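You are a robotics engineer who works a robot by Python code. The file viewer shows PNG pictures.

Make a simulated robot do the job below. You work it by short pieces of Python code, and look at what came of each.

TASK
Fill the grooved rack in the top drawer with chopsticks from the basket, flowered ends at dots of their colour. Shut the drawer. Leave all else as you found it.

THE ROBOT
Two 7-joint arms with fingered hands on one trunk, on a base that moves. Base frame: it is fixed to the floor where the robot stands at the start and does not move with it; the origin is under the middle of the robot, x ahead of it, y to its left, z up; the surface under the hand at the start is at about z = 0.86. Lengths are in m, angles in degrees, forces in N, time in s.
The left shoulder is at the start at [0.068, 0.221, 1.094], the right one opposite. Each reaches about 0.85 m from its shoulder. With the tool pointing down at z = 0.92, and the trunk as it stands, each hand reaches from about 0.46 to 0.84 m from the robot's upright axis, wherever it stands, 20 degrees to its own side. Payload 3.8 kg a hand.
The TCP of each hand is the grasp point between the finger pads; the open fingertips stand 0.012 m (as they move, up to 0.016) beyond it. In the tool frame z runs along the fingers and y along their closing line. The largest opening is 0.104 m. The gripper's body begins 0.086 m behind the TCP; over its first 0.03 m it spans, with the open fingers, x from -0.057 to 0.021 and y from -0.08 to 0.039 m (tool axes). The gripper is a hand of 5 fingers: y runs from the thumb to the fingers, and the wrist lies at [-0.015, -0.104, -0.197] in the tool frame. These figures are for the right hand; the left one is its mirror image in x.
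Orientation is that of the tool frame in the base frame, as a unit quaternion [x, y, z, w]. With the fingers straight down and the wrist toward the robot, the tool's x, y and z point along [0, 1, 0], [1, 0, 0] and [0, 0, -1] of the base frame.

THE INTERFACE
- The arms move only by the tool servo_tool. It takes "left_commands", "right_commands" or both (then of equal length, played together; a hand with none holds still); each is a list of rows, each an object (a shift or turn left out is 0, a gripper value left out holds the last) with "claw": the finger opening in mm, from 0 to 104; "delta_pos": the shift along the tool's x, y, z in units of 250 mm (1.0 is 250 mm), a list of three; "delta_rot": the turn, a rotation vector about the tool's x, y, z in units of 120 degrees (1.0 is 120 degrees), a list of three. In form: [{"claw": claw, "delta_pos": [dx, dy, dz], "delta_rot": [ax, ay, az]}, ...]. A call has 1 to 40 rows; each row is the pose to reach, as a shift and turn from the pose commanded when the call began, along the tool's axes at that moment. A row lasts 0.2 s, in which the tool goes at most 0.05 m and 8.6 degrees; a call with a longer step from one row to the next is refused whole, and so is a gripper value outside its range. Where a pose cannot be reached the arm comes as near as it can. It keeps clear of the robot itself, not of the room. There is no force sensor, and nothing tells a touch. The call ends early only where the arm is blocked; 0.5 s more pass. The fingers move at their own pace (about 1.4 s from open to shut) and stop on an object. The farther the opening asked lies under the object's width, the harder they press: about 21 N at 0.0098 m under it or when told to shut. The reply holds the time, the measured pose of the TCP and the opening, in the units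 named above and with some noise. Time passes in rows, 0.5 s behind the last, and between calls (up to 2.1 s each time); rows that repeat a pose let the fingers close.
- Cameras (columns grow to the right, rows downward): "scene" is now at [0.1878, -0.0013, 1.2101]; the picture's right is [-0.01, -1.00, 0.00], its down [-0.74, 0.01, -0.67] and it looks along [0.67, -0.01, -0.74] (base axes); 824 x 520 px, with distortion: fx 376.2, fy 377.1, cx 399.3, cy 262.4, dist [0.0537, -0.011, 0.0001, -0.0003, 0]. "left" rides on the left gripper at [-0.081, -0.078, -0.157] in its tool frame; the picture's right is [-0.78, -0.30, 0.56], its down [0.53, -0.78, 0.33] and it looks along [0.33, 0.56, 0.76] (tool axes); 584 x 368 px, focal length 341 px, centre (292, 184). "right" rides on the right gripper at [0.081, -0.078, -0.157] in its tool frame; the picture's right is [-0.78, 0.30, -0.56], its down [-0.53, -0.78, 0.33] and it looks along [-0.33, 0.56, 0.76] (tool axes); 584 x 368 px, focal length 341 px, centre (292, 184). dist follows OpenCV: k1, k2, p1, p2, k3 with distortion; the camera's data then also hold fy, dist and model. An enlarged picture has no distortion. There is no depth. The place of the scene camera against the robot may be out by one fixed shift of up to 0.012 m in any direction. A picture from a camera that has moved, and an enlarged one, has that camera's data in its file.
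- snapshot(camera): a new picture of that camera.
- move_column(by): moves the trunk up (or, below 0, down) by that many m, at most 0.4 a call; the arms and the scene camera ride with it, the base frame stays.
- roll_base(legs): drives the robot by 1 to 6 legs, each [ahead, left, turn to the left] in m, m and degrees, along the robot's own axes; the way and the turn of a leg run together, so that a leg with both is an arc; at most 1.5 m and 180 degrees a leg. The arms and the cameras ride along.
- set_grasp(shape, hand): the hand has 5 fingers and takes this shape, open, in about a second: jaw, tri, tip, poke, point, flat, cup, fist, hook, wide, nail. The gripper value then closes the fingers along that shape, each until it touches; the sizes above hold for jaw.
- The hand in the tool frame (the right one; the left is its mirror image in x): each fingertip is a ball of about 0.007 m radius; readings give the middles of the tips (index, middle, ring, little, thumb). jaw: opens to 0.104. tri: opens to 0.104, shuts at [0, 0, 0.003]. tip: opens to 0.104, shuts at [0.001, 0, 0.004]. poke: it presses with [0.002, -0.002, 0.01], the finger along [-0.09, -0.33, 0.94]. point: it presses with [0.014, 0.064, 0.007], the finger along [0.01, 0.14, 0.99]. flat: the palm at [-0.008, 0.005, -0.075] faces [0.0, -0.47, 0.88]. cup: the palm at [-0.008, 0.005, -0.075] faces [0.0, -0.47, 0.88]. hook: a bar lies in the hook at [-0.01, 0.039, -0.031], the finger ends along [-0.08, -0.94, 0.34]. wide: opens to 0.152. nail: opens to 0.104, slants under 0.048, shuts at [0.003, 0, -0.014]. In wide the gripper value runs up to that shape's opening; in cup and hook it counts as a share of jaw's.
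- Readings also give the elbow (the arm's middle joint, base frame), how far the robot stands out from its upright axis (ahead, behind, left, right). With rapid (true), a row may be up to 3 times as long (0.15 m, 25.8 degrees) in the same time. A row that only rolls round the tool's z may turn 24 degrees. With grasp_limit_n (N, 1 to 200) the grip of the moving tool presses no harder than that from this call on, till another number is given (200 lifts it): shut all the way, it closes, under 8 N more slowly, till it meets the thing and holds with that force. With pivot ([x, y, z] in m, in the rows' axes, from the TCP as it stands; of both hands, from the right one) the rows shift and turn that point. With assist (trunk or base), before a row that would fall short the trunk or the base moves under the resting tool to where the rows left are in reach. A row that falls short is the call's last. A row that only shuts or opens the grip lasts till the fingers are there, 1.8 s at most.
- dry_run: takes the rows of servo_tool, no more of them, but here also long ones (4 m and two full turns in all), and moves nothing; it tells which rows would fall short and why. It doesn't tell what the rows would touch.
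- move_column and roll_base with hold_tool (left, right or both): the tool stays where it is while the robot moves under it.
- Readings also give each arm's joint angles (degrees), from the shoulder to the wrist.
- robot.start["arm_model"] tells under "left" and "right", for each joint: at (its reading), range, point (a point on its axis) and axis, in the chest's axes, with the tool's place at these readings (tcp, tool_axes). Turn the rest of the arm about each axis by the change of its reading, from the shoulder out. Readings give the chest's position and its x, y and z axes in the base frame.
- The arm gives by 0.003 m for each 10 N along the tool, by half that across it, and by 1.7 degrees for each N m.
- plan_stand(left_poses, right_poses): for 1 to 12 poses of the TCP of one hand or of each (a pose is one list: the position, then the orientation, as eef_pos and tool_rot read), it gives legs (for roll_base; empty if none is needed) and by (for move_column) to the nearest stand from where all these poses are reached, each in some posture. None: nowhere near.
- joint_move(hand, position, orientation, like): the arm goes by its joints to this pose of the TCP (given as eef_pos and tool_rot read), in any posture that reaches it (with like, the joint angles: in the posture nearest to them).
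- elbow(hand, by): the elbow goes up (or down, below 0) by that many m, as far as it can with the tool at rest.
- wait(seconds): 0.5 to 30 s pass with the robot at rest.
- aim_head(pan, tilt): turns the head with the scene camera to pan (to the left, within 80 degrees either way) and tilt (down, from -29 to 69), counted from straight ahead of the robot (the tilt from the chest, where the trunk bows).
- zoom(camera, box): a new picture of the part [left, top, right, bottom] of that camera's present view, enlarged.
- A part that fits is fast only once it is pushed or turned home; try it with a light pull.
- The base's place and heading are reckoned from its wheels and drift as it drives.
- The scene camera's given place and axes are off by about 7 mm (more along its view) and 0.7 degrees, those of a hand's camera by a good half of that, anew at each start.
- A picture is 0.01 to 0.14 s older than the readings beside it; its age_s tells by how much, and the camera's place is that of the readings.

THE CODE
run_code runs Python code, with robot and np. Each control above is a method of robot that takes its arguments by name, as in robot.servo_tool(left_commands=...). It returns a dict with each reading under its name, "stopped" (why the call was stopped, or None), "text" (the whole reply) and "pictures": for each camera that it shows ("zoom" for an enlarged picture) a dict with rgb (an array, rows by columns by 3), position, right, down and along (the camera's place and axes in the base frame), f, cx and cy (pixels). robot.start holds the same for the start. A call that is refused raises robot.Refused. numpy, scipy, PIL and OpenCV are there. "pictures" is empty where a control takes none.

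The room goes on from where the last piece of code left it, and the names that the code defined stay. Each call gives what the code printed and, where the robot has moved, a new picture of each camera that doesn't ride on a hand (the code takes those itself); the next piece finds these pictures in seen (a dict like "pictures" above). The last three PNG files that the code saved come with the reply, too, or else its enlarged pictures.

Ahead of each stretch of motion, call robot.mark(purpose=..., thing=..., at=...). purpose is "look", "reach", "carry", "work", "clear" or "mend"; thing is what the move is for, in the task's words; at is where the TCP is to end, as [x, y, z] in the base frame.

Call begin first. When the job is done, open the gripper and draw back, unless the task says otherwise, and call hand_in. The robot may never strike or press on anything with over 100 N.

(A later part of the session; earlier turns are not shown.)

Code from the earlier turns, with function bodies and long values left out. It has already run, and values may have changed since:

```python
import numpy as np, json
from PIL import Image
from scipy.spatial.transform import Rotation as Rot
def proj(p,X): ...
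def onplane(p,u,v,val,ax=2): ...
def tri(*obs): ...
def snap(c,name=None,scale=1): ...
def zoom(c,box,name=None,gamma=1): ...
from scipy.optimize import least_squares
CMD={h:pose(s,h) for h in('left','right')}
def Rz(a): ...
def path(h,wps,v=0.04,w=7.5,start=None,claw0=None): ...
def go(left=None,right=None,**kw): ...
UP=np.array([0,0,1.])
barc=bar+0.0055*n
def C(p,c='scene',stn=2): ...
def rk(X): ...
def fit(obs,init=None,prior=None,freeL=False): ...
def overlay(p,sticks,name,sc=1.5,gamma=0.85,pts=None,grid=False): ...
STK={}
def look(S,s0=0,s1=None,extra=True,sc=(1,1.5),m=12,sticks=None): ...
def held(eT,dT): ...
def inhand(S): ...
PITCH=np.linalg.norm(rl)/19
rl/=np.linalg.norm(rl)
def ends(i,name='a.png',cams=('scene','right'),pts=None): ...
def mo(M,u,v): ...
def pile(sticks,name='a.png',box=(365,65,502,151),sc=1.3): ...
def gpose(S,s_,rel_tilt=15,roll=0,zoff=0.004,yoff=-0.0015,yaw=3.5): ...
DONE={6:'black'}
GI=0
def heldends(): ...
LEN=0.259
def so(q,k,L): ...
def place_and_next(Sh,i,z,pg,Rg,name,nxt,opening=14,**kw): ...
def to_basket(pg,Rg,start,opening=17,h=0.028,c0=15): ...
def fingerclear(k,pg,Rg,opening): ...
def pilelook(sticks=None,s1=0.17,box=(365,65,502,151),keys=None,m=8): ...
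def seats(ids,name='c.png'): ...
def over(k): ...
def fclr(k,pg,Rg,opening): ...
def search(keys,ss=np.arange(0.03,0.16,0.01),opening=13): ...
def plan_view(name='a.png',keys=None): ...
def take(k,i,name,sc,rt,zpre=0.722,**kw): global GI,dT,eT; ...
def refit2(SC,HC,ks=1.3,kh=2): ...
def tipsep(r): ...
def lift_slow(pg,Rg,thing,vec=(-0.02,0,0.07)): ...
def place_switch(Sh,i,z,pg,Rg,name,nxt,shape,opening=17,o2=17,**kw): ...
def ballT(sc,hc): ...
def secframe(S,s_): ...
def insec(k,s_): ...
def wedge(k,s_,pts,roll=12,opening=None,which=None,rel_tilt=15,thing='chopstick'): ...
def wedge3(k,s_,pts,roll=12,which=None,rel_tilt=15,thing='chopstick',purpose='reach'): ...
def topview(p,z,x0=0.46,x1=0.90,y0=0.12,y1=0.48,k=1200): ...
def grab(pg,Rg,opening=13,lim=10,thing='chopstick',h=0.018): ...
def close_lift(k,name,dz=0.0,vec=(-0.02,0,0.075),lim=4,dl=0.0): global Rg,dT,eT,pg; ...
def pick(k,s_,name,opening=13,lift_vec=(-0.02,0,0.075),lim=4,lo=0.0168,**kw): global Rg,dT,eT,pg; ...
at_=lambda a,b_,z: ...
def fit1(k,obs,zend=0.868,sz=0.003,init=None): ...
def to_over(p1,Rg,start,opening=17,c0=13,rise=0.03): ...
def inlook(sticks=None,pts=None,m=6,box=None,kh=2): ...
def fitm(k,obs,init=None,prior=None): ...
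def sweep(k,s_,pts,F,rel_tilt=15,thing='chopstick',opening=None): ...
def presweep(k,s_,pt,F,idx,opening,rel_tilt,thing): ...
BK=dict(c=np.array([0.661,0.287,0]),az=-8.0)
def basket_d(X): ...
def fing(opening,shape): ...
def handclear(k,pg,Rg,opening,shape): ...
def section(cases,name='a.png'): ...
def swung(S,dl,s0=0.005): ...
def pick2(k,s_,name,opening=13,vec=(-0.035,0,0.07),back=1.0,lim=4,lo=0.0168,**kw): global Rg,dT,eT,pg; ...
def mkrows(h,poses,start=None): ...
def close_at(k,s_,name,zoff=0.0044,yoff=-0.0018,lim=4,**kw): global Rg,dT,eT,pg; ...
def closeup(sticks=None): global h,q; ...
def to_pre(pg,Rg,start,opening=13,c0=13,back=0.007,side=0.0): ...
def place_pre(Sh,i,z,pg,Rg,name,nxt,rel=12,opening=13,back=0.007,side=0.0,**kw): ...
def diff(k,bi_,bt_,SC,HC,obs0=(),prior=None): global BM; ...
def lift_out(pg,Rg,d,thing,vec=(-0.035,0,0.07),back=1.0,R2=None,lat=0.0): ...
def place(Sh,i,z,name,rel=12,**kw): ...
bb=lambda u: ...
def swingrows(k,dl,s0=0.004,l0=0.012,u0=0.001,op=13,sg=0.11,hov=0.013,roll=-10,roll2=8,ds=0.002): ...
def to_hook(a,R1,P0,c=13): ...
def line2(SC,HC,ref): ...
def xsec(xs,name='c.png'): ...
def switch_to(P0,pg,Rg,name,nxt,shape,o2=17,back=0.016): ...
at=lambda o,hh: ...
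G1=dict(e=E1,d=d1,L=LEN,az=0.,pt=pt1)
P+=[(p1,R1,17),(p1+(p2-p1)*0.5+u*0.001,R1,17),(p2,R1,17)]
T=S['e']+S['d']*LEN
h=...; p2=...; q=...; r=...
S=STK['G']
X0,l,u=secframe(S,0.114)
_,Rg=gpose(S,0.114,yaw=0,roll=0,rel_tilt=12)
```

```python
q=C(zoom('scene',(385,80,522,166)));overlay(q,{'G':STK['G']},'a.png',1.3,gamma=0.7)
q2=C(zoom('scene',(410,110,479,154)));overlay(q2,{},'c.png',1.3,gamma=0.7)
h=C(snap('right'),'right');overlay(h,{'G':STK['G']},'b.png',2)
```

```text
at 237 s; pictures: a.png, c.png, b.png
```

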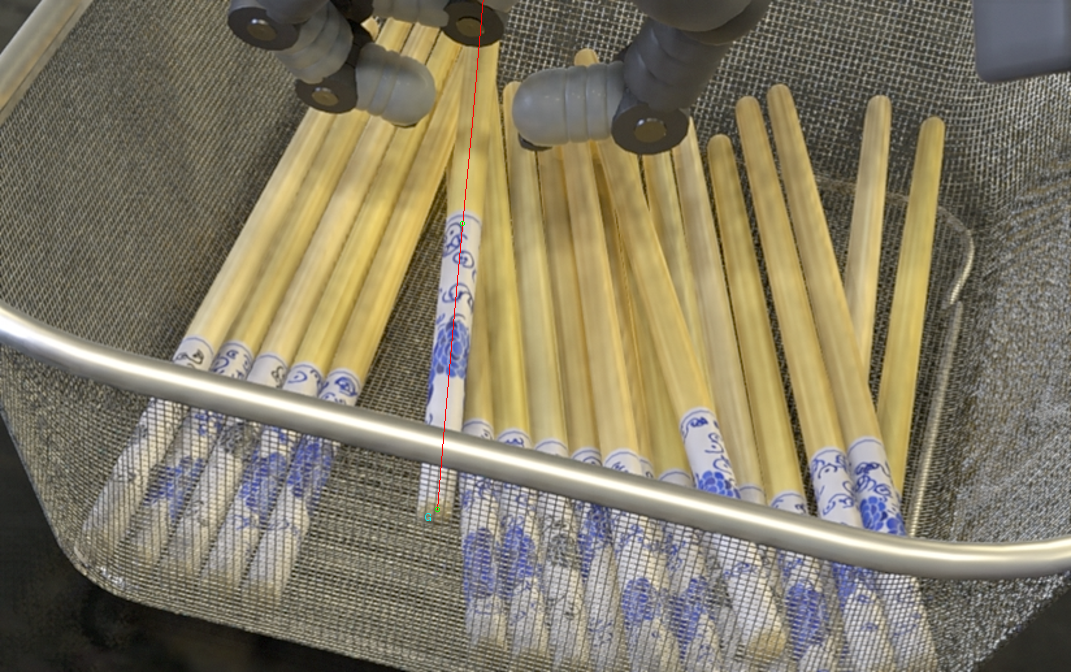

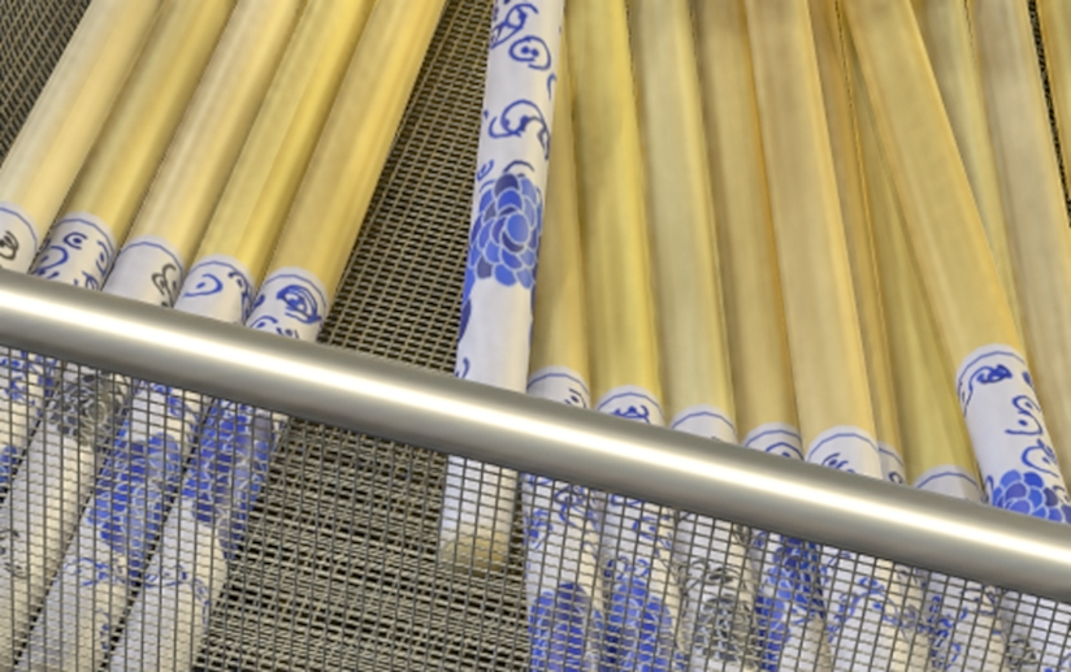

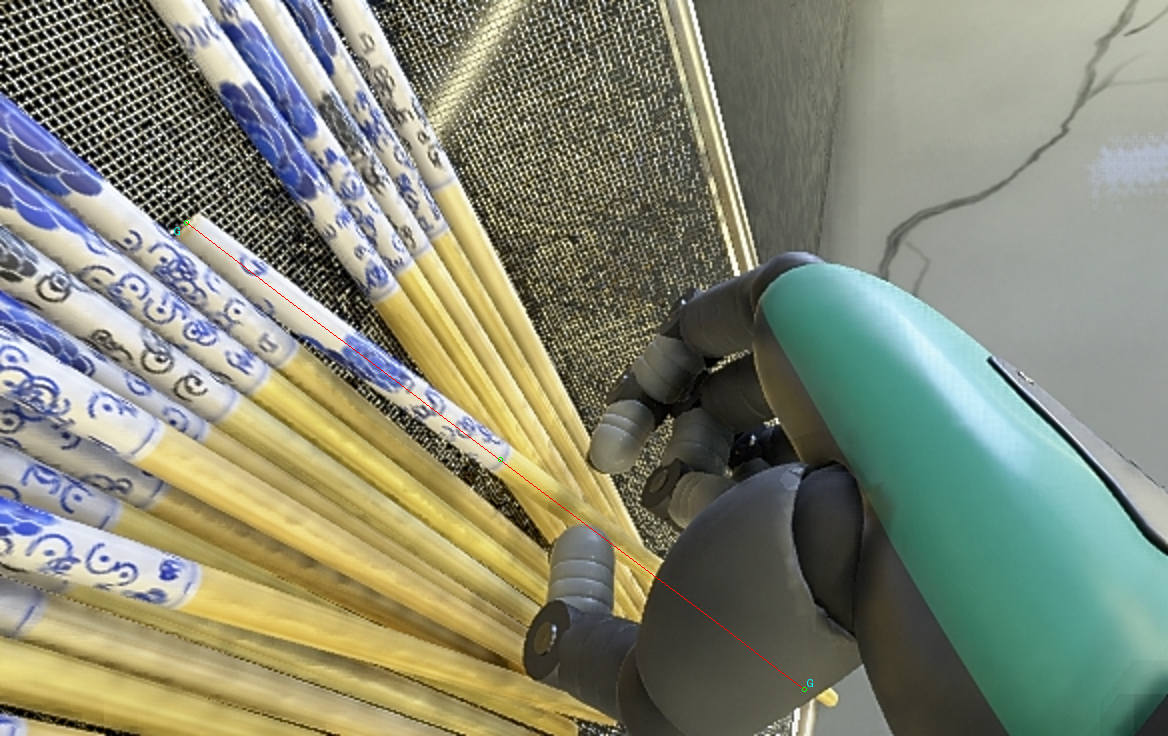

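```python
fitm('G',so(q2,1.3,[('e',477,553),('o',493,375),('o',528,10)])+so(q,1.3,[('s',463,223),('o',478,60)])+so(h,2,[('e',188,224),('s',503,458),('t',829,697),('o',640,560)]))
S=STK['G'];e_,d_=inhand(S);s_=(BM-e_)@d_;print(e_+d_*s_-BM,s_)
print(tri((q2,477/1.3,553/1.3),(h,94,112)))
```

```text
G end [0.5957 0.3137 0.8747] az 1.7 pitch 16.5 L 0.2590 cost 3.0 tip [0.844  0.3211 0.948 ]
in tool: dir [-0.9769  0.0283  0.2119] yaw 1.7 tilt 12.2 grip at 0.1133 nearest [-0.0008 -0.0029 -0.0032]
[ 0.0021 -0.0016  0.0097] 0.10971357378779854
(array([0.5958, 0.3134, 0.8755]), [0.0004, 0.0004])
at 237 s; pictures: none, as the robot has not moved
```

```python
S=STK['G'];X0,l,u=secframe(S,0.113);_,Rg=gpose(S,0.113,yaw=0,roll=0,rel_tilt=12);pg=X0+u*0.0025-Rg.apply(BM)
robot.mark(purpose='mend',thing='blue chopstick that pivoted in the pinch',at=[float(v) for v in pg])
r=go(right=[(pg+u*0.002,Rg,17),(pg,Rg,17),(pg,Rg,0)],grasp_limit_n=5);print(tipsep(r),r['right_fingertips'][0],r['right_fingertips'][4])
eT=Rg.inv().apply(S['e']-pg);dT=Rg.inv().apply(S['d'])
if tipsep(r)>0.0165:
    R2=Rot.from_rotvec(l*np.radians(16))*Rg;top=pg+[-0.04,-0.005,0.088]
    robot.mark(purpose='carry',thing='blue chopstick',at=[float(v) for v in top])
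    P=[(pg+UP*z,Rg,0) for z in(0.007,0.015,0.024)]+path('right',[(top,R2,0)],start=(pg+UP*0.024,Rg),claw0=0,v=0.02)
    print([round(float(basket_d((p+R.apply(eT))[None])[0])*1000) for p,R,c in P])
    r=go(right=P);print(tipsep(r))
V=look(held(eT,dT))
```

```text
right at [0.7107 0.3182 0.8972] err [ 0.0003 -0.0003 -0.0001] rot err [-0.31  0.07  0.01] gap 0.0055 q [99.5, 45.9, -88.3, 43.9, 116.3, -51.4, -82.6] elbow [0.3335, 0.0814, 1.0845]
t 238.4 stopped None
0.020679700191250355 [0.0043, 0.008, -0.0142] [0.0027, -0.0125, -0.0164]
[60, 63, 66, 65, 63, 60, 67]
right at [0.67   0.3139 0.9838] err [-0.0004  0.0004 -0.0015] rot err [0.15 0.17 0.06] gap 0.0027 q [109.3, 38.4, -85.6, 29.2, 116.7, -76.9, -75.5] elbow [0.3346, 0.116, 1.1293]
t 240.3 stopped None
0.017438463235044537
at 240 s; pictures: scene, a.png, b.png
```

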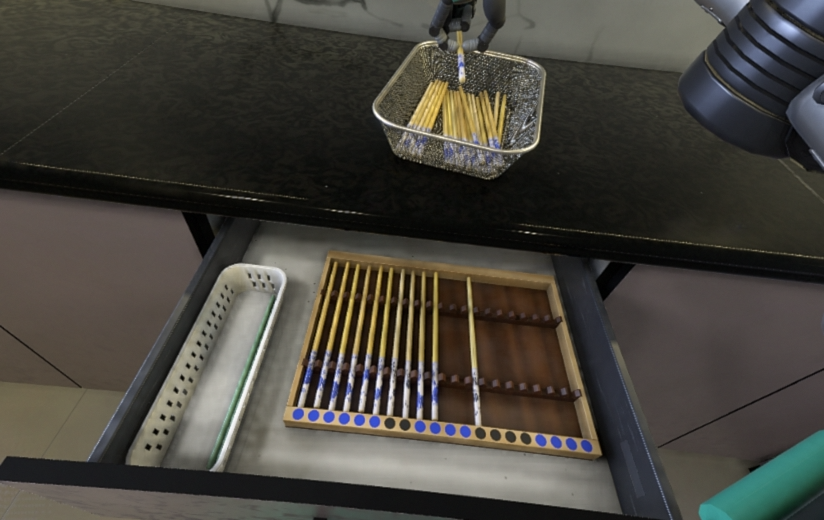

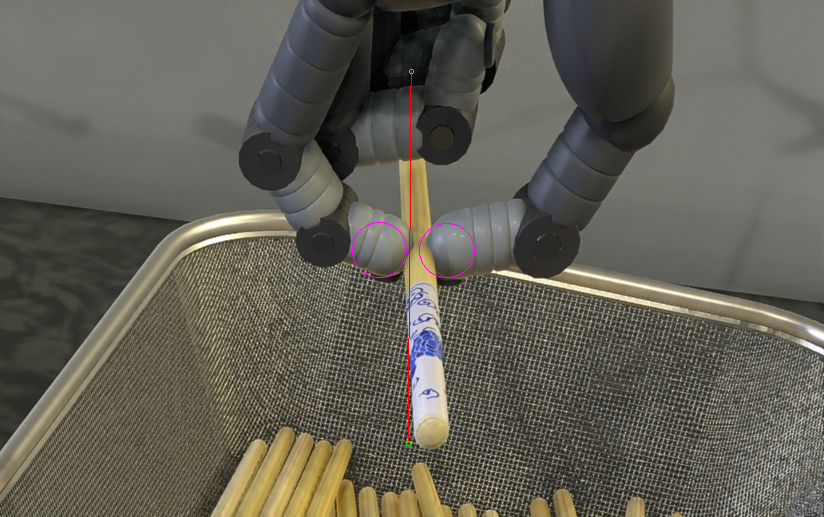

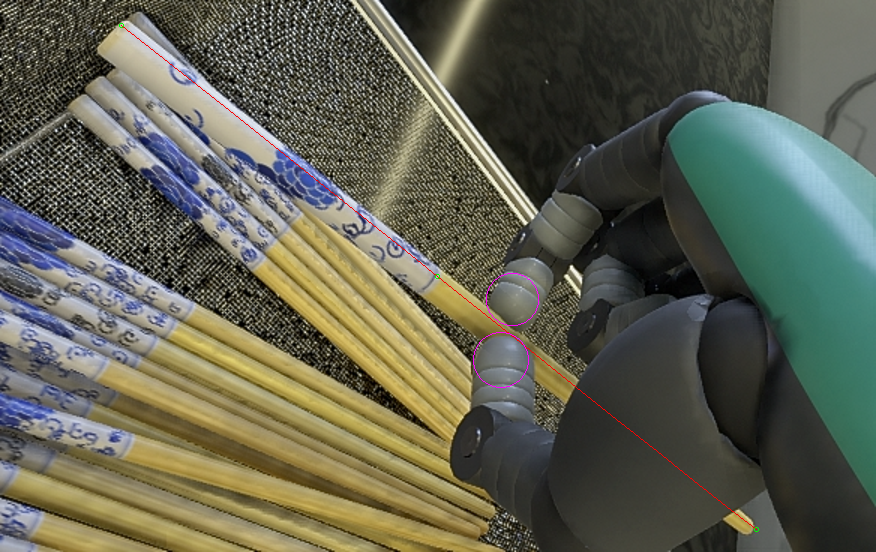

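```python
qD,hD=V['scene_full'],V['right_full']
r=take('G',10,'blue chopstick',[('e',431,433),('s',423,290),('o',413,170)],[('e',111,38),('s',431,286),('t',749,528)],roll=2,rollmid=2)
if r: print('sep',round(tipsep(r),4))
```

```text
G end [0.5536 0.304  0.9966] az 2.9 pitch -0.8 L 0.2590 cost 1.2 tip [0.8123 0.3171 0.9928]
in tool: dir [-0.973   0.021   0.2298] yaw 1.2 tilt 13.3 grip at 0.1172 nearest [-0.0023 -0.0035 -0.0093]
17 rows {'hand-rim': 0.032, 'stick-counter': 0.019, 'stick-rim': 0.018} every row is in reach
right at [0.3495 0.2579 0.7113] err [-0.0006  0.0007 -0.0013] rot err [-0.12  0.22  0.11] gap 0.0023 q [86.3, 90.6, -111.2, 125.2, 76.9, -20.2, -33.5] elbow [0.208, -0.112, 1.0763]
t 244.2 stopped None
sep 0.0186
at 244 s; pictures: scene
```

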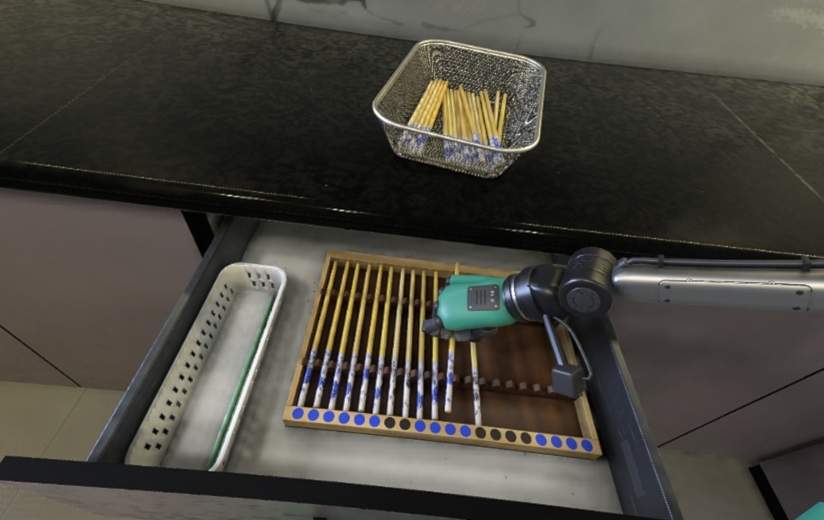

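```python
M=ends(GI,pts=heldends());q=pile(STK,'b.png',box=(385,76,522,162))
```

```text
at 244 s; pictures: a.png, b.png
```

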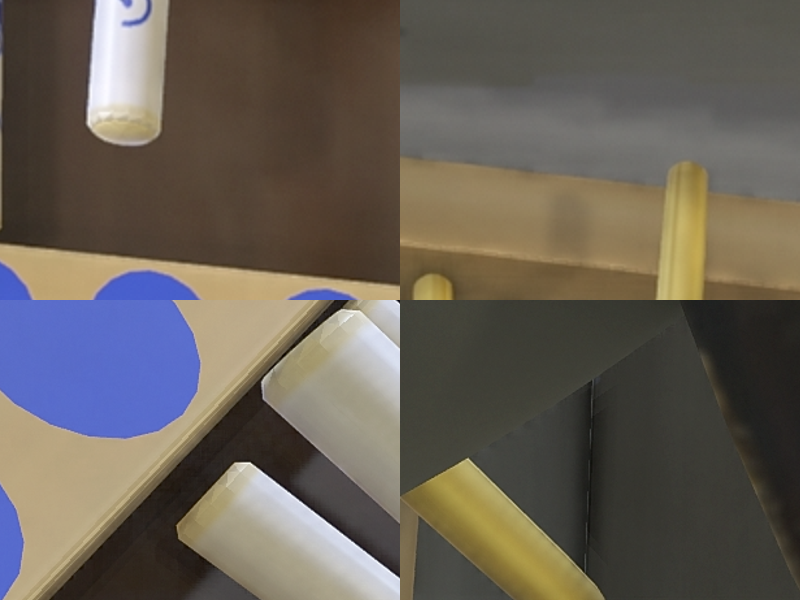

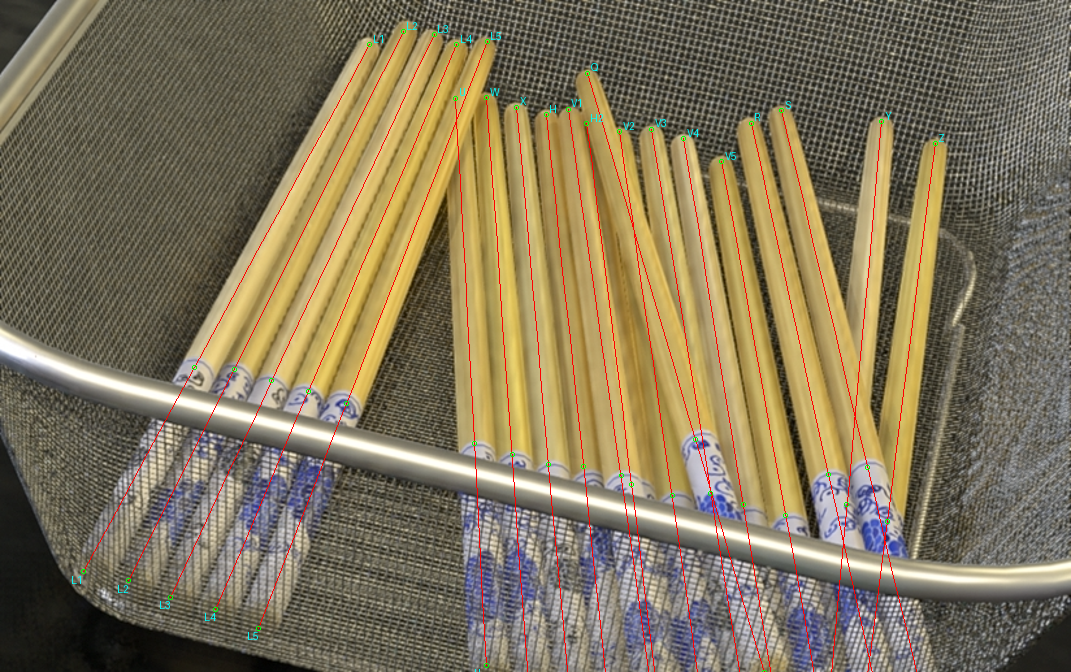

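```python
E_,T_=heldends();M=ends(GI,pts=[E_+rl*0.008,T_-rl*0.009])
import cv2
def rect(pic,z0,poly,res=0.0001):
    poly=np.array(poly);x0,y0=poly.min(0);x1,y1=poly.max(0)
    xs=np.arange(x0,x1,res);ys=np.arange(y0,y1,res);XX,YY=np.meshgrid(xs,ys,indexing='ij')
    uv=proj(pic,np.c_[XX.ravel(),YY.ravel(),np.full(XX.size,z0)]).astype(np.float32)
    g=cv2.remap(pic['rgb'].mean(2).astype(np.float32),uv[:,0].reshape(XX.shape),uv[:,1].reshape(XX.shape),cv2.INTER_CUBIC)
    m=np.zeros(XX.shape,np.uint8);cv2.fillPoly(m,[np.round(np.c_[(poly[:,1]-y0)/res,(poly[:,0]-x0)/res]).astype(np.int32)],1)
    return g,cv2.GaussianBlur(m.astype(np.float32),(0,0),8)*m
def peaks(g,m,res=0.0001,n=3):
    a=(g-cv2.GaussianBlur(g,(0,0),15))*m;N=4096;F=np.abs(np.fft.rfft2(a,(N,N)));fx=np.fft.fftfreq(N,res*1000)[:,None];fy=np.fft.rfftfreq(N,res*1000)[None]
    F[np.hypot(fx,fy)<0.25]=0;out=[]
    for _ in range(n):
        i,j=np.unravel_index(F.argmax(),F.shape);w=F[i-3:i+4,j-3:j+4]
        f=np.array([fx[i,0],fy[0,j]]);out.append((round(1/np.linalg.norm(f),4),round(np.degrees(np.arctan2(f[1],f[0])),1),int(F[i,j]/1000)));F[np.hypot(fx-f[0],fy-f[1])<0.12]=0;F[np.hypot(fx+f[0],fy+f[1])<0.12]=0
    return out
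qs=C(zoom('scene',(410,105,479,149)))
gs,ms=rect(qs,0.872,[(0.62,0.3325),(0.62,0.3125),(0.66,0.316),(0.66,0.327)]);print('scene',peaks(gs,ms))
gh,mh=rect(h,0.872,[(0.565,0.345),(0.565,0.325),(0.60,0.326),(0.60,0.341)]);print('hand',peaks(gh,mh),h['position'])
mos=np.zeros((420,520));mos[:gs.shape[0],:gs.shape[1]]=gs*(0.4+0.6*ms);mos[:gh.shape[0],260:260+gh.shape[1]]=gh*(0.4+0.6*mh);Image.fromarray(np.clip(mos*1.5,0,255).astype(np.uint8)).resize((1040,840)).save('b.png')
```

```text
scene [(np.float64(1.5939), np.float64(171.3), 583), (np.float64(1.5939), np.float64(81.3), 231), (np.float64(0.7952), np.float64(81.2), 161)]
hand [(np.float64(1.5991), np.float64(81.0), 1312), (np.float64(1.6063), np.float64(171.2), 1055), (np.float64(0.8018), np.float64(171.3), 615)] [0.5599 0.2445 1.0016]
at 244 s; pictures: a.png, b.png
```

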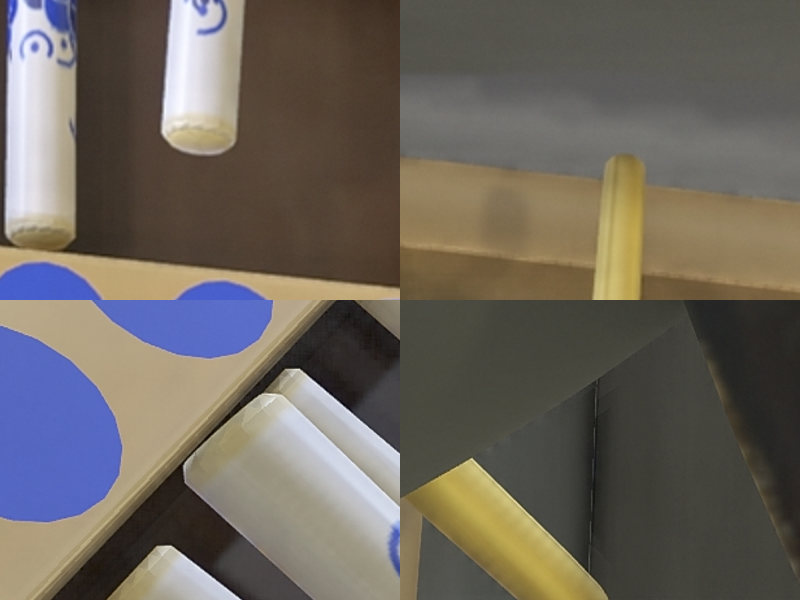

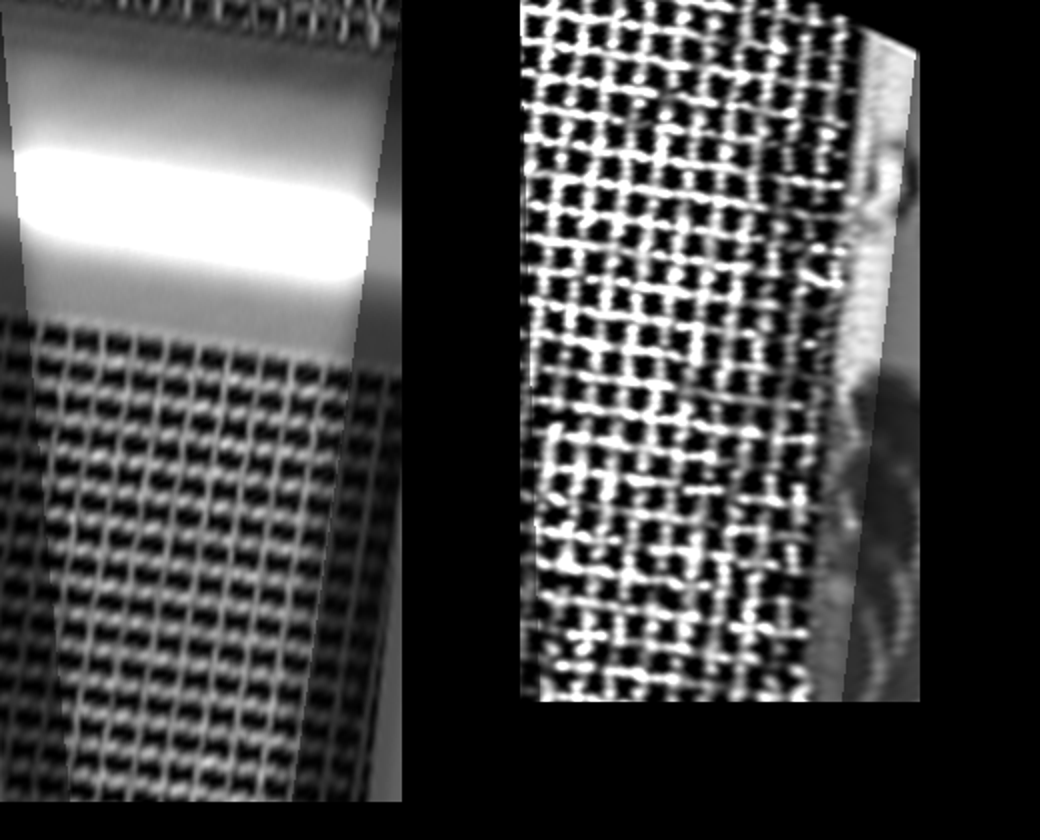

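```python
FLOOR=0.872
def meas2(obs):
    S_=fit([(mo(M,*uv)[0],k,*mo(M,*uv)[1:]) for k,uv in obs],held(eT,dT))
    print('fit',rk(S_['e']),rk(S_['e']+S_['d']*LEN),'cost %.1f'%S_['cost'],'groove b',round(-GI*PITCH,4));return S_
Sh=meas2([('e',(199,137)),('e',(229,431)),('t',(625,164)),('o',(439,479)),('o',(545,581))])
STK['G']=None;STK.pop('G')
xsec([0.60,0.63,0.66])
for k in('V1','Q','R','S','L1','Y','Z','L2','L3','L4','L5','U','W','X'):
    S=STK[k];X=S['e']+S['d']*0.113;print(k,np.round(X,4),'above floor',round((X[2]-FLOOR)*1000,1),{a:(float(b[0]),float(b[1])) for a,b in insec(k,0.113).items() if abs(b[0])<26})
```

```text
fit [ 0.011  -0.1903  0.7242] [ 0.269  -0.2126  0.7204] cost 1.5 groove b -0.1991
V1 [0.6416 0.2802 0.8841] above floor 12.1 {'W': (20.7, -5.9), 'Q': (-17.0, -0.4), 'X': (13.0, -5.9), 'V2': (-12.5, -5.1), 'V3': (-20.7, -4.6), 'H': (5.9, -4.6), 'H2': (-4.3, -5.4)}
Q [0.6623 0.2665 0.8836] above floor 11.6 {'V5': (-20.6, -3.5), 'V2': (2.9, -5.0), 'V3': (-5.3, -4.4), 'V4': (-12.4, -4.8), 'V1': (15.7, 0.2), 'H': (21.4, -4.5), 'H2': (11.2, -5.3)}
R [0.6514 0.2369 0.8859] above floor 13.9 {'Y': (-9.9, -5.4), 'Z': (-19.6, -5.2), 'S': (-8.0, 1.5), 'V5': (8.3, -5.1), 'V3': (23.3, -6.4), 'V4': (16.3, -6.8)}
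S [0.6545 0.2291 0.8873] above floor 15.3 {'R': (8.0, -1.5), 'Y': (-2.3, -6.8), 'Z': (-12.1, -6.5), 'V5': (16.3, -6.6), 'V4': (24.3, -8.3)}
L1 [0.6579 0.3649 0.8844] above floor 12.4 {'L2': (-6.2, -4.7), 'L3': (-14.6, -5.5), 'L4': (-22.7, -5.7)}
Y [0.6535 0.2269 0.8805] above floor 8.5 {'R': (10.2, 5.3), 'Z': (-9.6, 0.2), 'S': (2.2, 6.8), 'V5': (18.6, 0.1)}
Z [0.6487 0.2177 0.8806] above floor 8.6 {'R': (19.2, 5.3), 'Y': (9.4, -0.2), 'S': (11.0, 6.8)}
L2 [0.6694 0.357  0.8799] above floor 7.9 {'L1': (6.2, 4.4), 'L3': (-8.3, -0.6), 'L4': (-16.3, -0.9), 'L5': (-24.4, -2.1)}
L3 [0.6686 0.3488 0.8793] above floor 7.3 {'L1': (14.5, 5.0), 'L2': (8.3, 0.6), 'L4': (-8.0, -0.2), 'L5': (-16.1, -1.5)}
L4 [0.6668 0.341  0.8791] above floor 7.1 {'L1': (22.5, 5.3), 'L2': (16.3, 0.9), 'L3': (8.0, 0.2), 'L5': (-8.1, -1.3)}
L5 [0.6676 0.3327 0.8779] above floor 5.9 {'U': (-22.1, -0.4), 'L2': (24.4, 2.1), 'L3': (16.1, 1.5), 'L4': (8.1, 1.2)}
U [0.6561 0.3101 0.8777] above floor 5.7 {'W': (-7.9, 0.3), 'X': (-15.6, 0.2), 'L5': (24.3, -0.4), 'H': (-22.6, 1.4)}
W [0.6544 0.302  0.878 ] above floor 6.0 {'U': (7.9, -0.2), 'X': (-7.7, -0.0), 'V1': (-20.5, 5.9), 'H': (-14.7, 1.2), 'H2': (-24.9, 0.4)}
X [0.6524 0.2941 0.878 ] above floor 6.0 {'U': (15.6, -0.2), 'W': (7.7, 0.0), 'V2': (-25.5, 0.8), 'V1': (-12.8, 5.9), 'H': (-7.1, 1.2), 'H2': (-17.3, 0.5)}
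at 244 s; pictures: c.png
```

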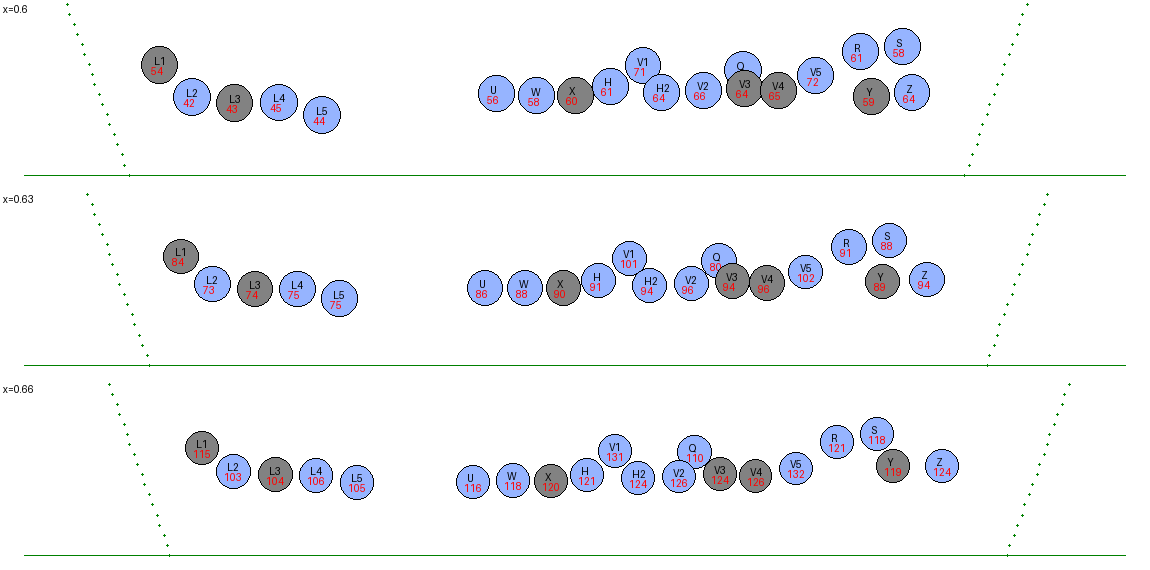

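```python
s0=robot.start['pictures']['scene'];Image.fromarray(s0['rgb']).resize((1236,780)).save('a.png')
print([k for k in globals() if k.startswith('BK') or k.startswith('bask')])
print(s0['position'],s0['along'])
```

```text
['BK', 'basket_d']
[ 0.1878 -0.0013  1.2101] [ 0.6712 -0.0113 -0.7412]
at 244 s; pictures: a.png
```

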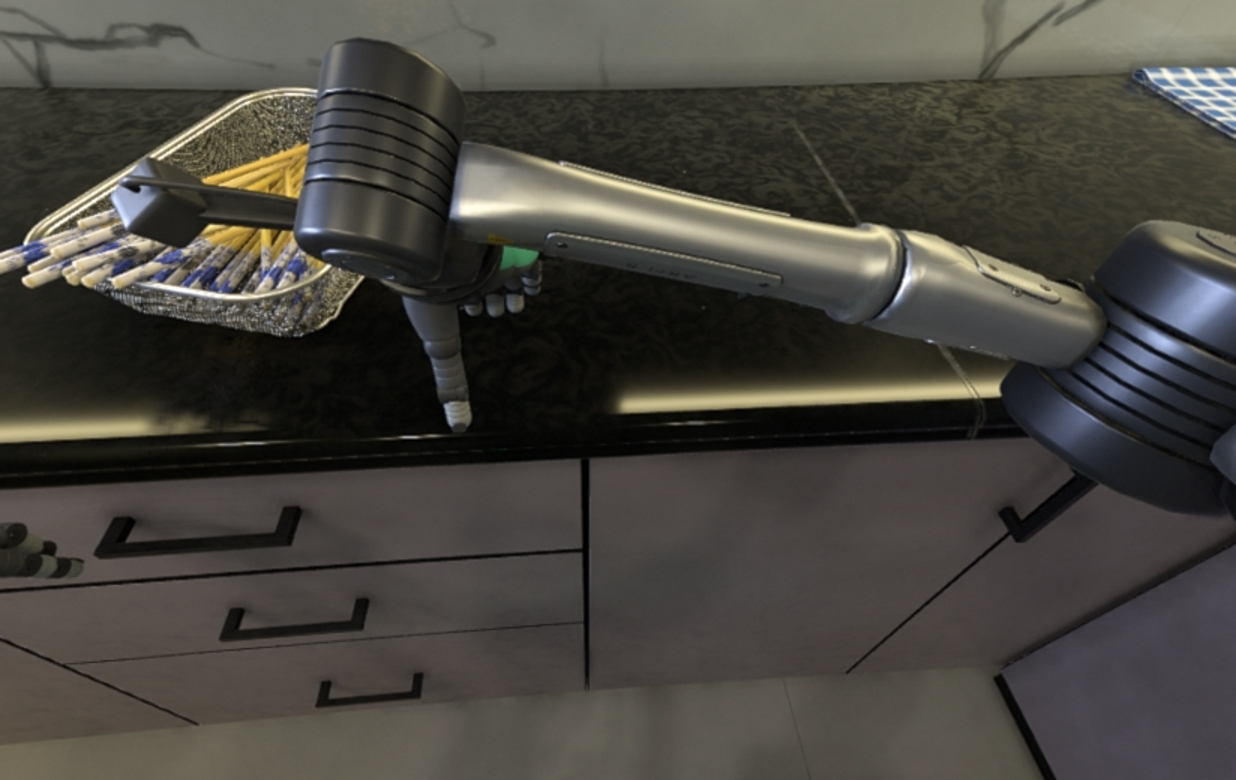

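```python
pts=[(135,287),(200,297),(255,298),(300,284),(330,266),(29,237),(80,203),(170,145),(235,103),(285,91)]
X=np.array([onplane(s0,u/1.5,v/1.5,0.942) for u,v in pts])
def rimd(x,X):
    Y=Rz(-x[2]*100).apply(X-[x[0],x[1],0]);qx=np.abs(Y[:,0])-0.122;qy=np.abs(Y[:,1])-0.075
    return np.hypot(np.maximum(qx,0),np.maximum(qy,0))+np.minimum(np.maximum(qx,qy),0)-0.04
so_=least_squares(rimd,[0.66,0.29,-0.08],args=(X,));print(so_.x,np.round(so_.fun*1000,1))
qq=C(zoom('scene',(360,30,560,156)));Image.fromarray(qq['rgb']).resize((1071,676)).save('a.png')
```

```text
[ 0.7103  0.3102 -0.1078] [ 9.6 11.3  9.7  9.7 14.7  4.1  5.1  5.  10.7 29.9]
at 244 s; pictures: a.png
```

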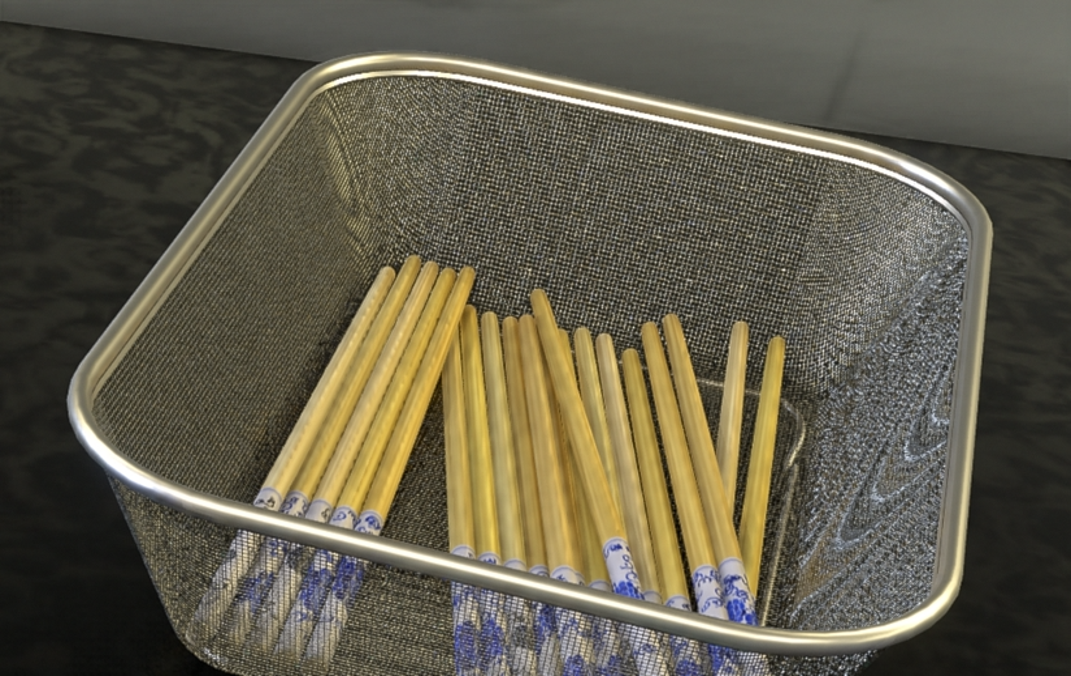

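```python
def f(x): return rimd(x[:3],np.array([onplane(s0,u/1.5,v/1.5,x[3]) for u,v in pts]))
so_=least_squares(f,[0.68,0.30,-0.08,0.95]);print(so_.x,np.round(so_.fun*1000,1))
pn=[(200,518),(450,575),(800,637),(940,605),(962,450),(978,240),(880,160),(600,95),(400,62),(300,95),(180,255),(80,400)]
def g(x): return rimd(x[:3],np.array([onplane(qq,u/1.3,v/1.3,x[3]) for u,v in pn]))
s2=least_squares(g,[0.66,0.29,-0.08,0.942]);print(s2.x,np.round(s2.fun*1000,1))
print('handle in start pic',[np.round(onplane(s0,u/1.5,v/1.5,0.7462),4) for u,v in((100,552),(293,540))],barc)
```

```text
[ 0.6712  0.2755 -0.1177  0.9661] [ 3.1  3.9 -1.2 -4.8 -0.  -3.7 -2.  -0.3  0.6  2.8]
[ 0.6629  0.2866 -0.0802  0.9416] [ 4.1  3.2 -5.5 -2.5  0.   0.6 -1.8  4.3 -1.  -1.9  0.  -0.7]
handle in start pic [array([0.4298, 0.4218, 0.7462]), array([0.4366, 0.2645, 0.7462])] [0.4186 0.3314 0.7462]
at 244 s; pictures: none, as the robot has not moved
```

```python
FT=np.array([-0.0003,-0.0147,0.004])
def ballpose(k,s_,F,lu,roll,rel_tilt=15):
    S=STK[k];X0,l,u=secframe(S,s_);_,R=gpose(S,s_,roll=roll,rel_tilt=rel_tilt)
    return X0+l*lu[0]/1000+u*lu[1]/1000-R.apply(F),R
pg,Rg=ballpose('U',0.10,FT,(-3.9,9.9),12,17)
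print(handclear('U',pg,Rg,12,'tip'))
P0=place(Sh,10,0.697,'blue chopstick',pitch=-3,rel=14)
HOLD=3.0
r=switch_to(P0,pg,Rg,'blue chopstick','blue chopstick','tip',12,0.008)
q,h=pilelook({k:STK[k] for k in ['U','W','L5','V1']},box=(385,76,522,162),keys=['V1','L4'],s1=0.16,m=10)
seats([9,10])
```

```text
{'W': '-3.7', 'basket': '32(14)'}
turn [0.1 2.2 4.9] shift [ 0.0002  0.0023 -0.0253]
right at [0.35   0.2583 0.687 ] err [ 0.0007 -0.0001 -0.0008] rot err [-0.46 -0.13 -0.17] gap 0.0138 q [84.2, 86.4, -111.8, 119.3, 92.3, -19.1, -51.0] elbow [0.2248, -0.0994, 1.0675]
t 246.2 stopped None
9 rows {'hand-counter': 0.038} every row is in reach
right at [0.4305 0.2873 0.9747] err [ 0.0001  0.0009 -0.0003] rot err [-0.24  0.11  0.14] gap 0.0883 q [102.5, 84.3, -78.2, 111.9, 112.9, -65.0, -34.4] elbow [0.2395, -0.089, 1.0991]
t 248.5 stopped None
11 rows {'hand-counter': 0.026, 'hand-rim': 0.023} every row is in reach
right at [0.639  0.3165 0.9009] err [-0.0013 -0.0007 -0.0014] rot err [-0.03  0.13  0.13] gap 0.0105 q [91.8, 57.8, -76.1, 60.8, 121.6, -56.7, -72.6] elbow [0.315, 0.0209, 1.0633]
t 252.3 stopped None
at 252 s; pictures: scene, a.png, b.png, c.png
```

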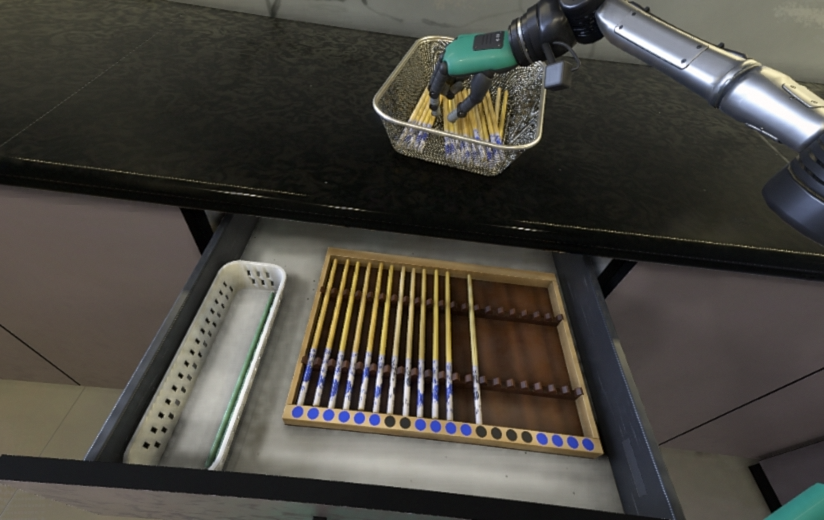

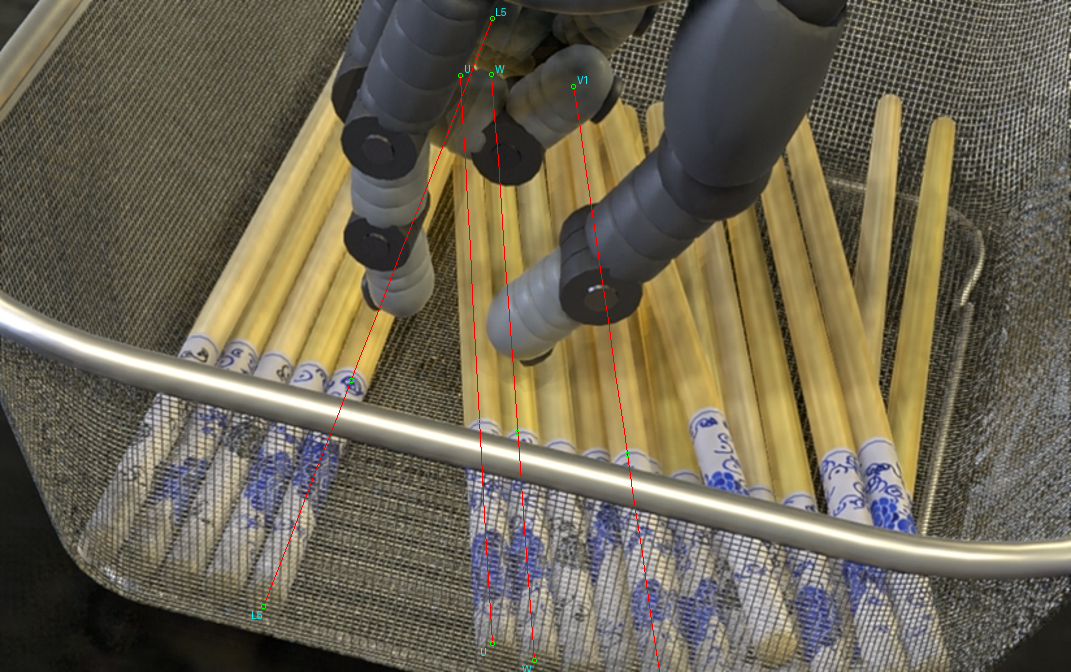

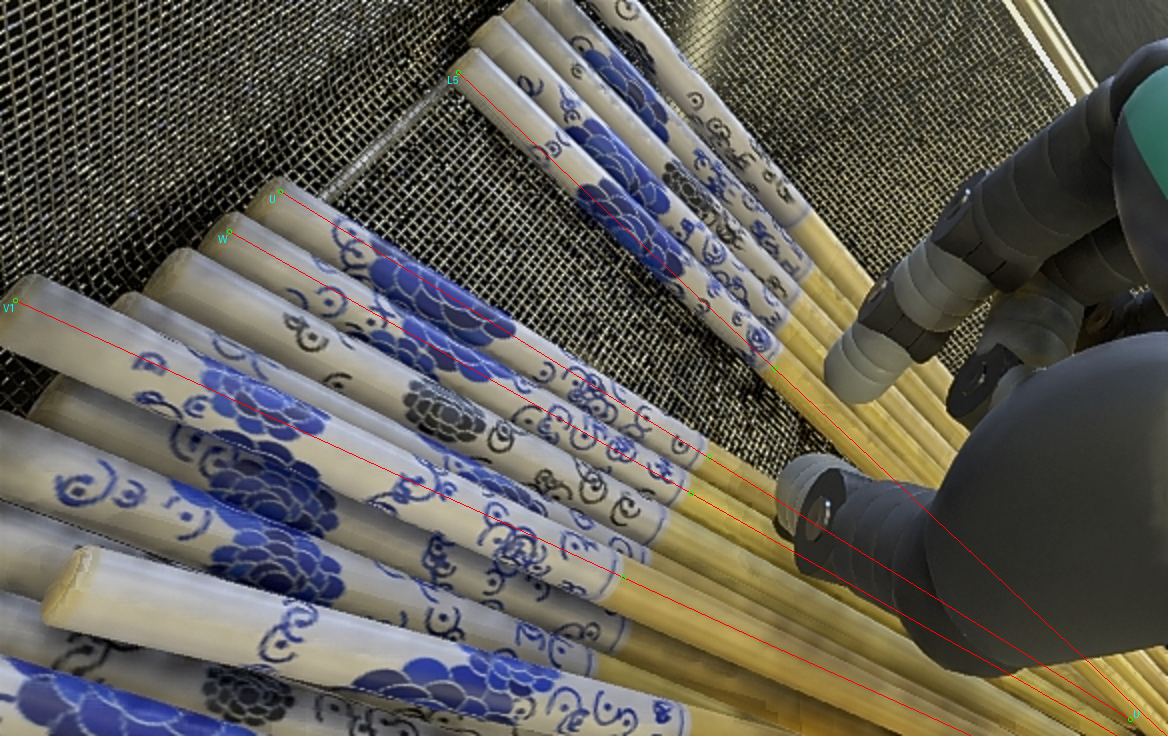

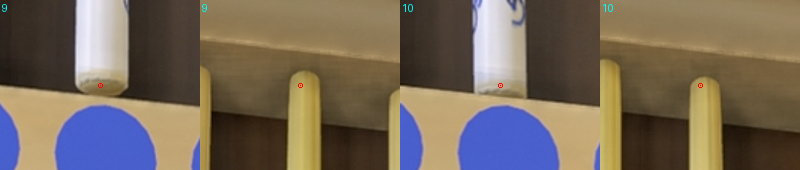

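```python
DONE[10]='blue'
qE,hE=q,h
OU=so(q,1.3,[('s',484,432)])+so(h,2,[('e',266,198),('s',698,453)])
OW=so(q,1.3,[('s',521,442)])+so(h,2,[('e',219,233),('s',682,492)])
def closeup2(sticks=None,dz=0.0,w=1.0):
    global q,h
    p,R=CMD['right'];p=p+UP*dz;ps=C(snap('scene'));u_,v_=proj(ps,p)[0]
    q=C(zoom('scene',[u_-34,v_-22,u_+35,v_+22]));overlay(q,sticks or {},'a.png',1.3)
    ph=C(snap('right'),'right');u_,v_=proj(ph,p)[0]
    h=C(zoom('right',[u_-85*w,v_-36*w,u_+45*w,v_+46*w]),'right');overlay(h,sticks or {},'b.png',2)
closeup2({k:STK[k] for k in['U','W','L5']},dz=-0.01)
```

```text
at 252 s; pictures: a.png, b.png
```

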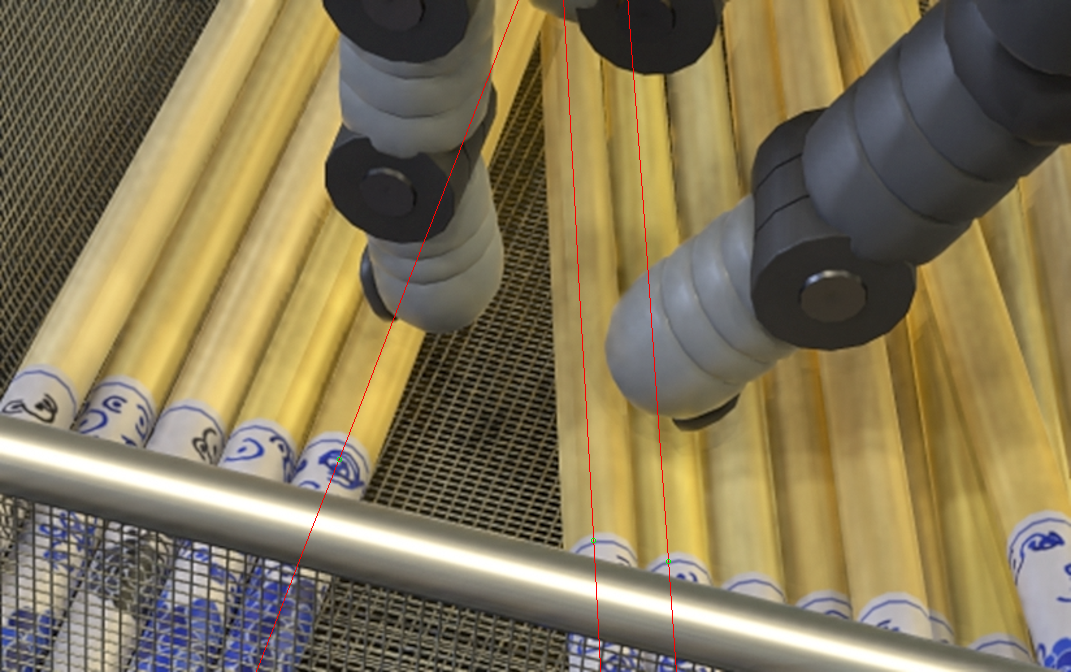

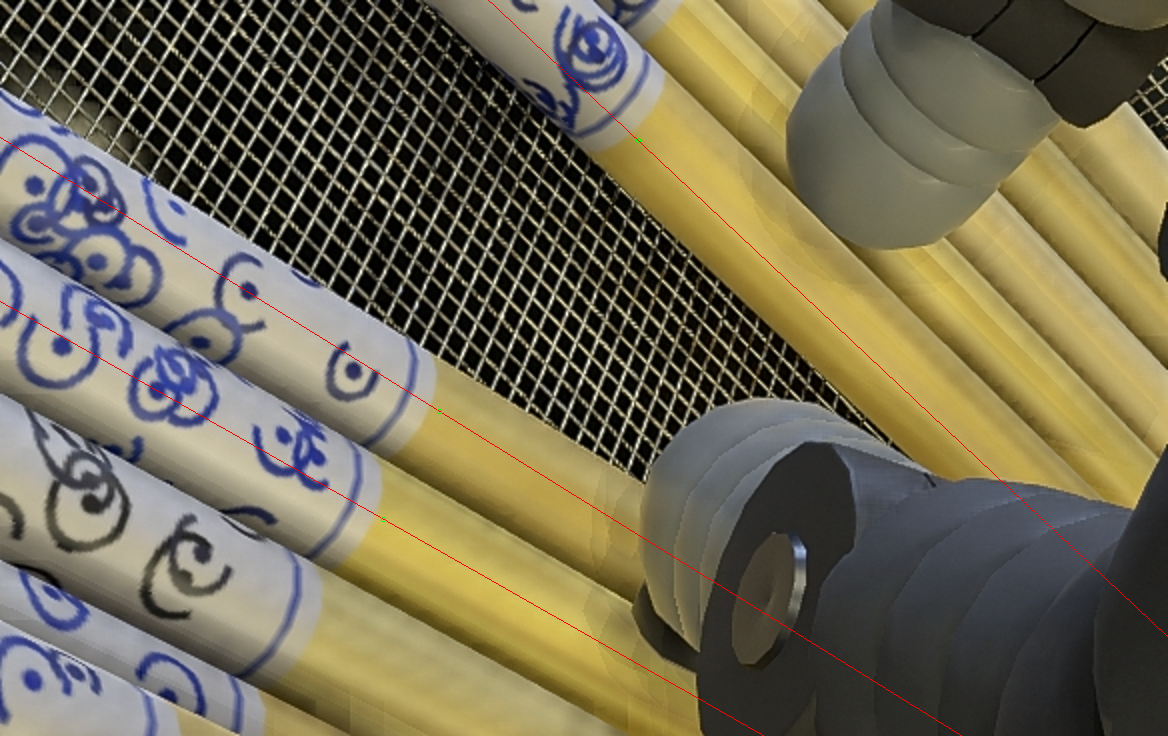

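```python
FI_=ballT((437,268),(895,140));FT_=ballT((673,349),(757,517))
fitm('U',OU+so(q,1.3,[('o',598,520),('o',574,100)]*2)+so(h,2,[('o',0,158),('o',440,427),('o',620,538)]*2),prior=lambda e,d:[(d[2]+0.02)/0.01])
fitm('W',OW+so(q,1.3,[('o',673,540),('o',640,150)]*2)+so(h,2,[('o',0,312),('o',385,530),('o',630,671)]*2),prior=lambda e,d:[(d[2]+0.017)/0.01])
gh,mh=rect(h,0.872,[(0.615,0.336),(0.615,0.320),(0.64,0.322),(0.64,0.333)]);pk=peaks(gh,mh);print(pk)
for pp in pk[:2]: print('floor',h['position'][2]-(h['position'][2]-0.872)*1.6/pp[0])
X0,l,u=secframe(STK['U'],0.10);p,R=CMD['right'];B=p+R.apply(FT_)-X0;print(X0,'thumb l,u',B@l*1000,B@u*1000,insec('U',0.10))
```

```text
[0.6409 0.3293 0.8994] [0.0004, 0.0004] tool [0.0006 0.0113 0.0053]
[0.64   0.3033 0.895 ] [0.0001, 0.0001] tool [ 0.0015 -0.0151  0.004 ]
U end [0.542  0.3003 0.8798] az 4.6 pitch -1.1 L 0.2590 cost 1.0 tip [0.8001 0.321  0.8749]
W end [0.5402 0.292  0.8799] az 4.8 pitch -1.0 L 0.2590 cost 0.4 tip [0.7983 0.3136 0.8752]
[(np.float64(1.5939), np.float64(171.3), 535), (np.float64(1.5869), np.float64(81.1), 527), (np.float64(0.7967), np.float64(171.2), 458)]
floor 0.8714614669856887
floor 0.870838376729267
[0.6416 0.3083 0.8779] thumb l,u -4.85860261611476 17.024465156898966 {'W': (np.float64(-7.8), np.float64(0.2)), 'L4': (np.float64(36.3), np.float64(0.5)), 'X': (np.float64(-15.0), np.float64(0.3)), 'L5': (np.float64(27.8), np.float64(-1.2)), 'V1': (np.float64(-27.9), np.float64(6.2)), 'H': (np.float64(-22.0), np.float64(1.6)), 'H2': (np.float64(-32.2), np.float64(0.7))}
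at 252 s; pictures: none, as the robot has not moved
```

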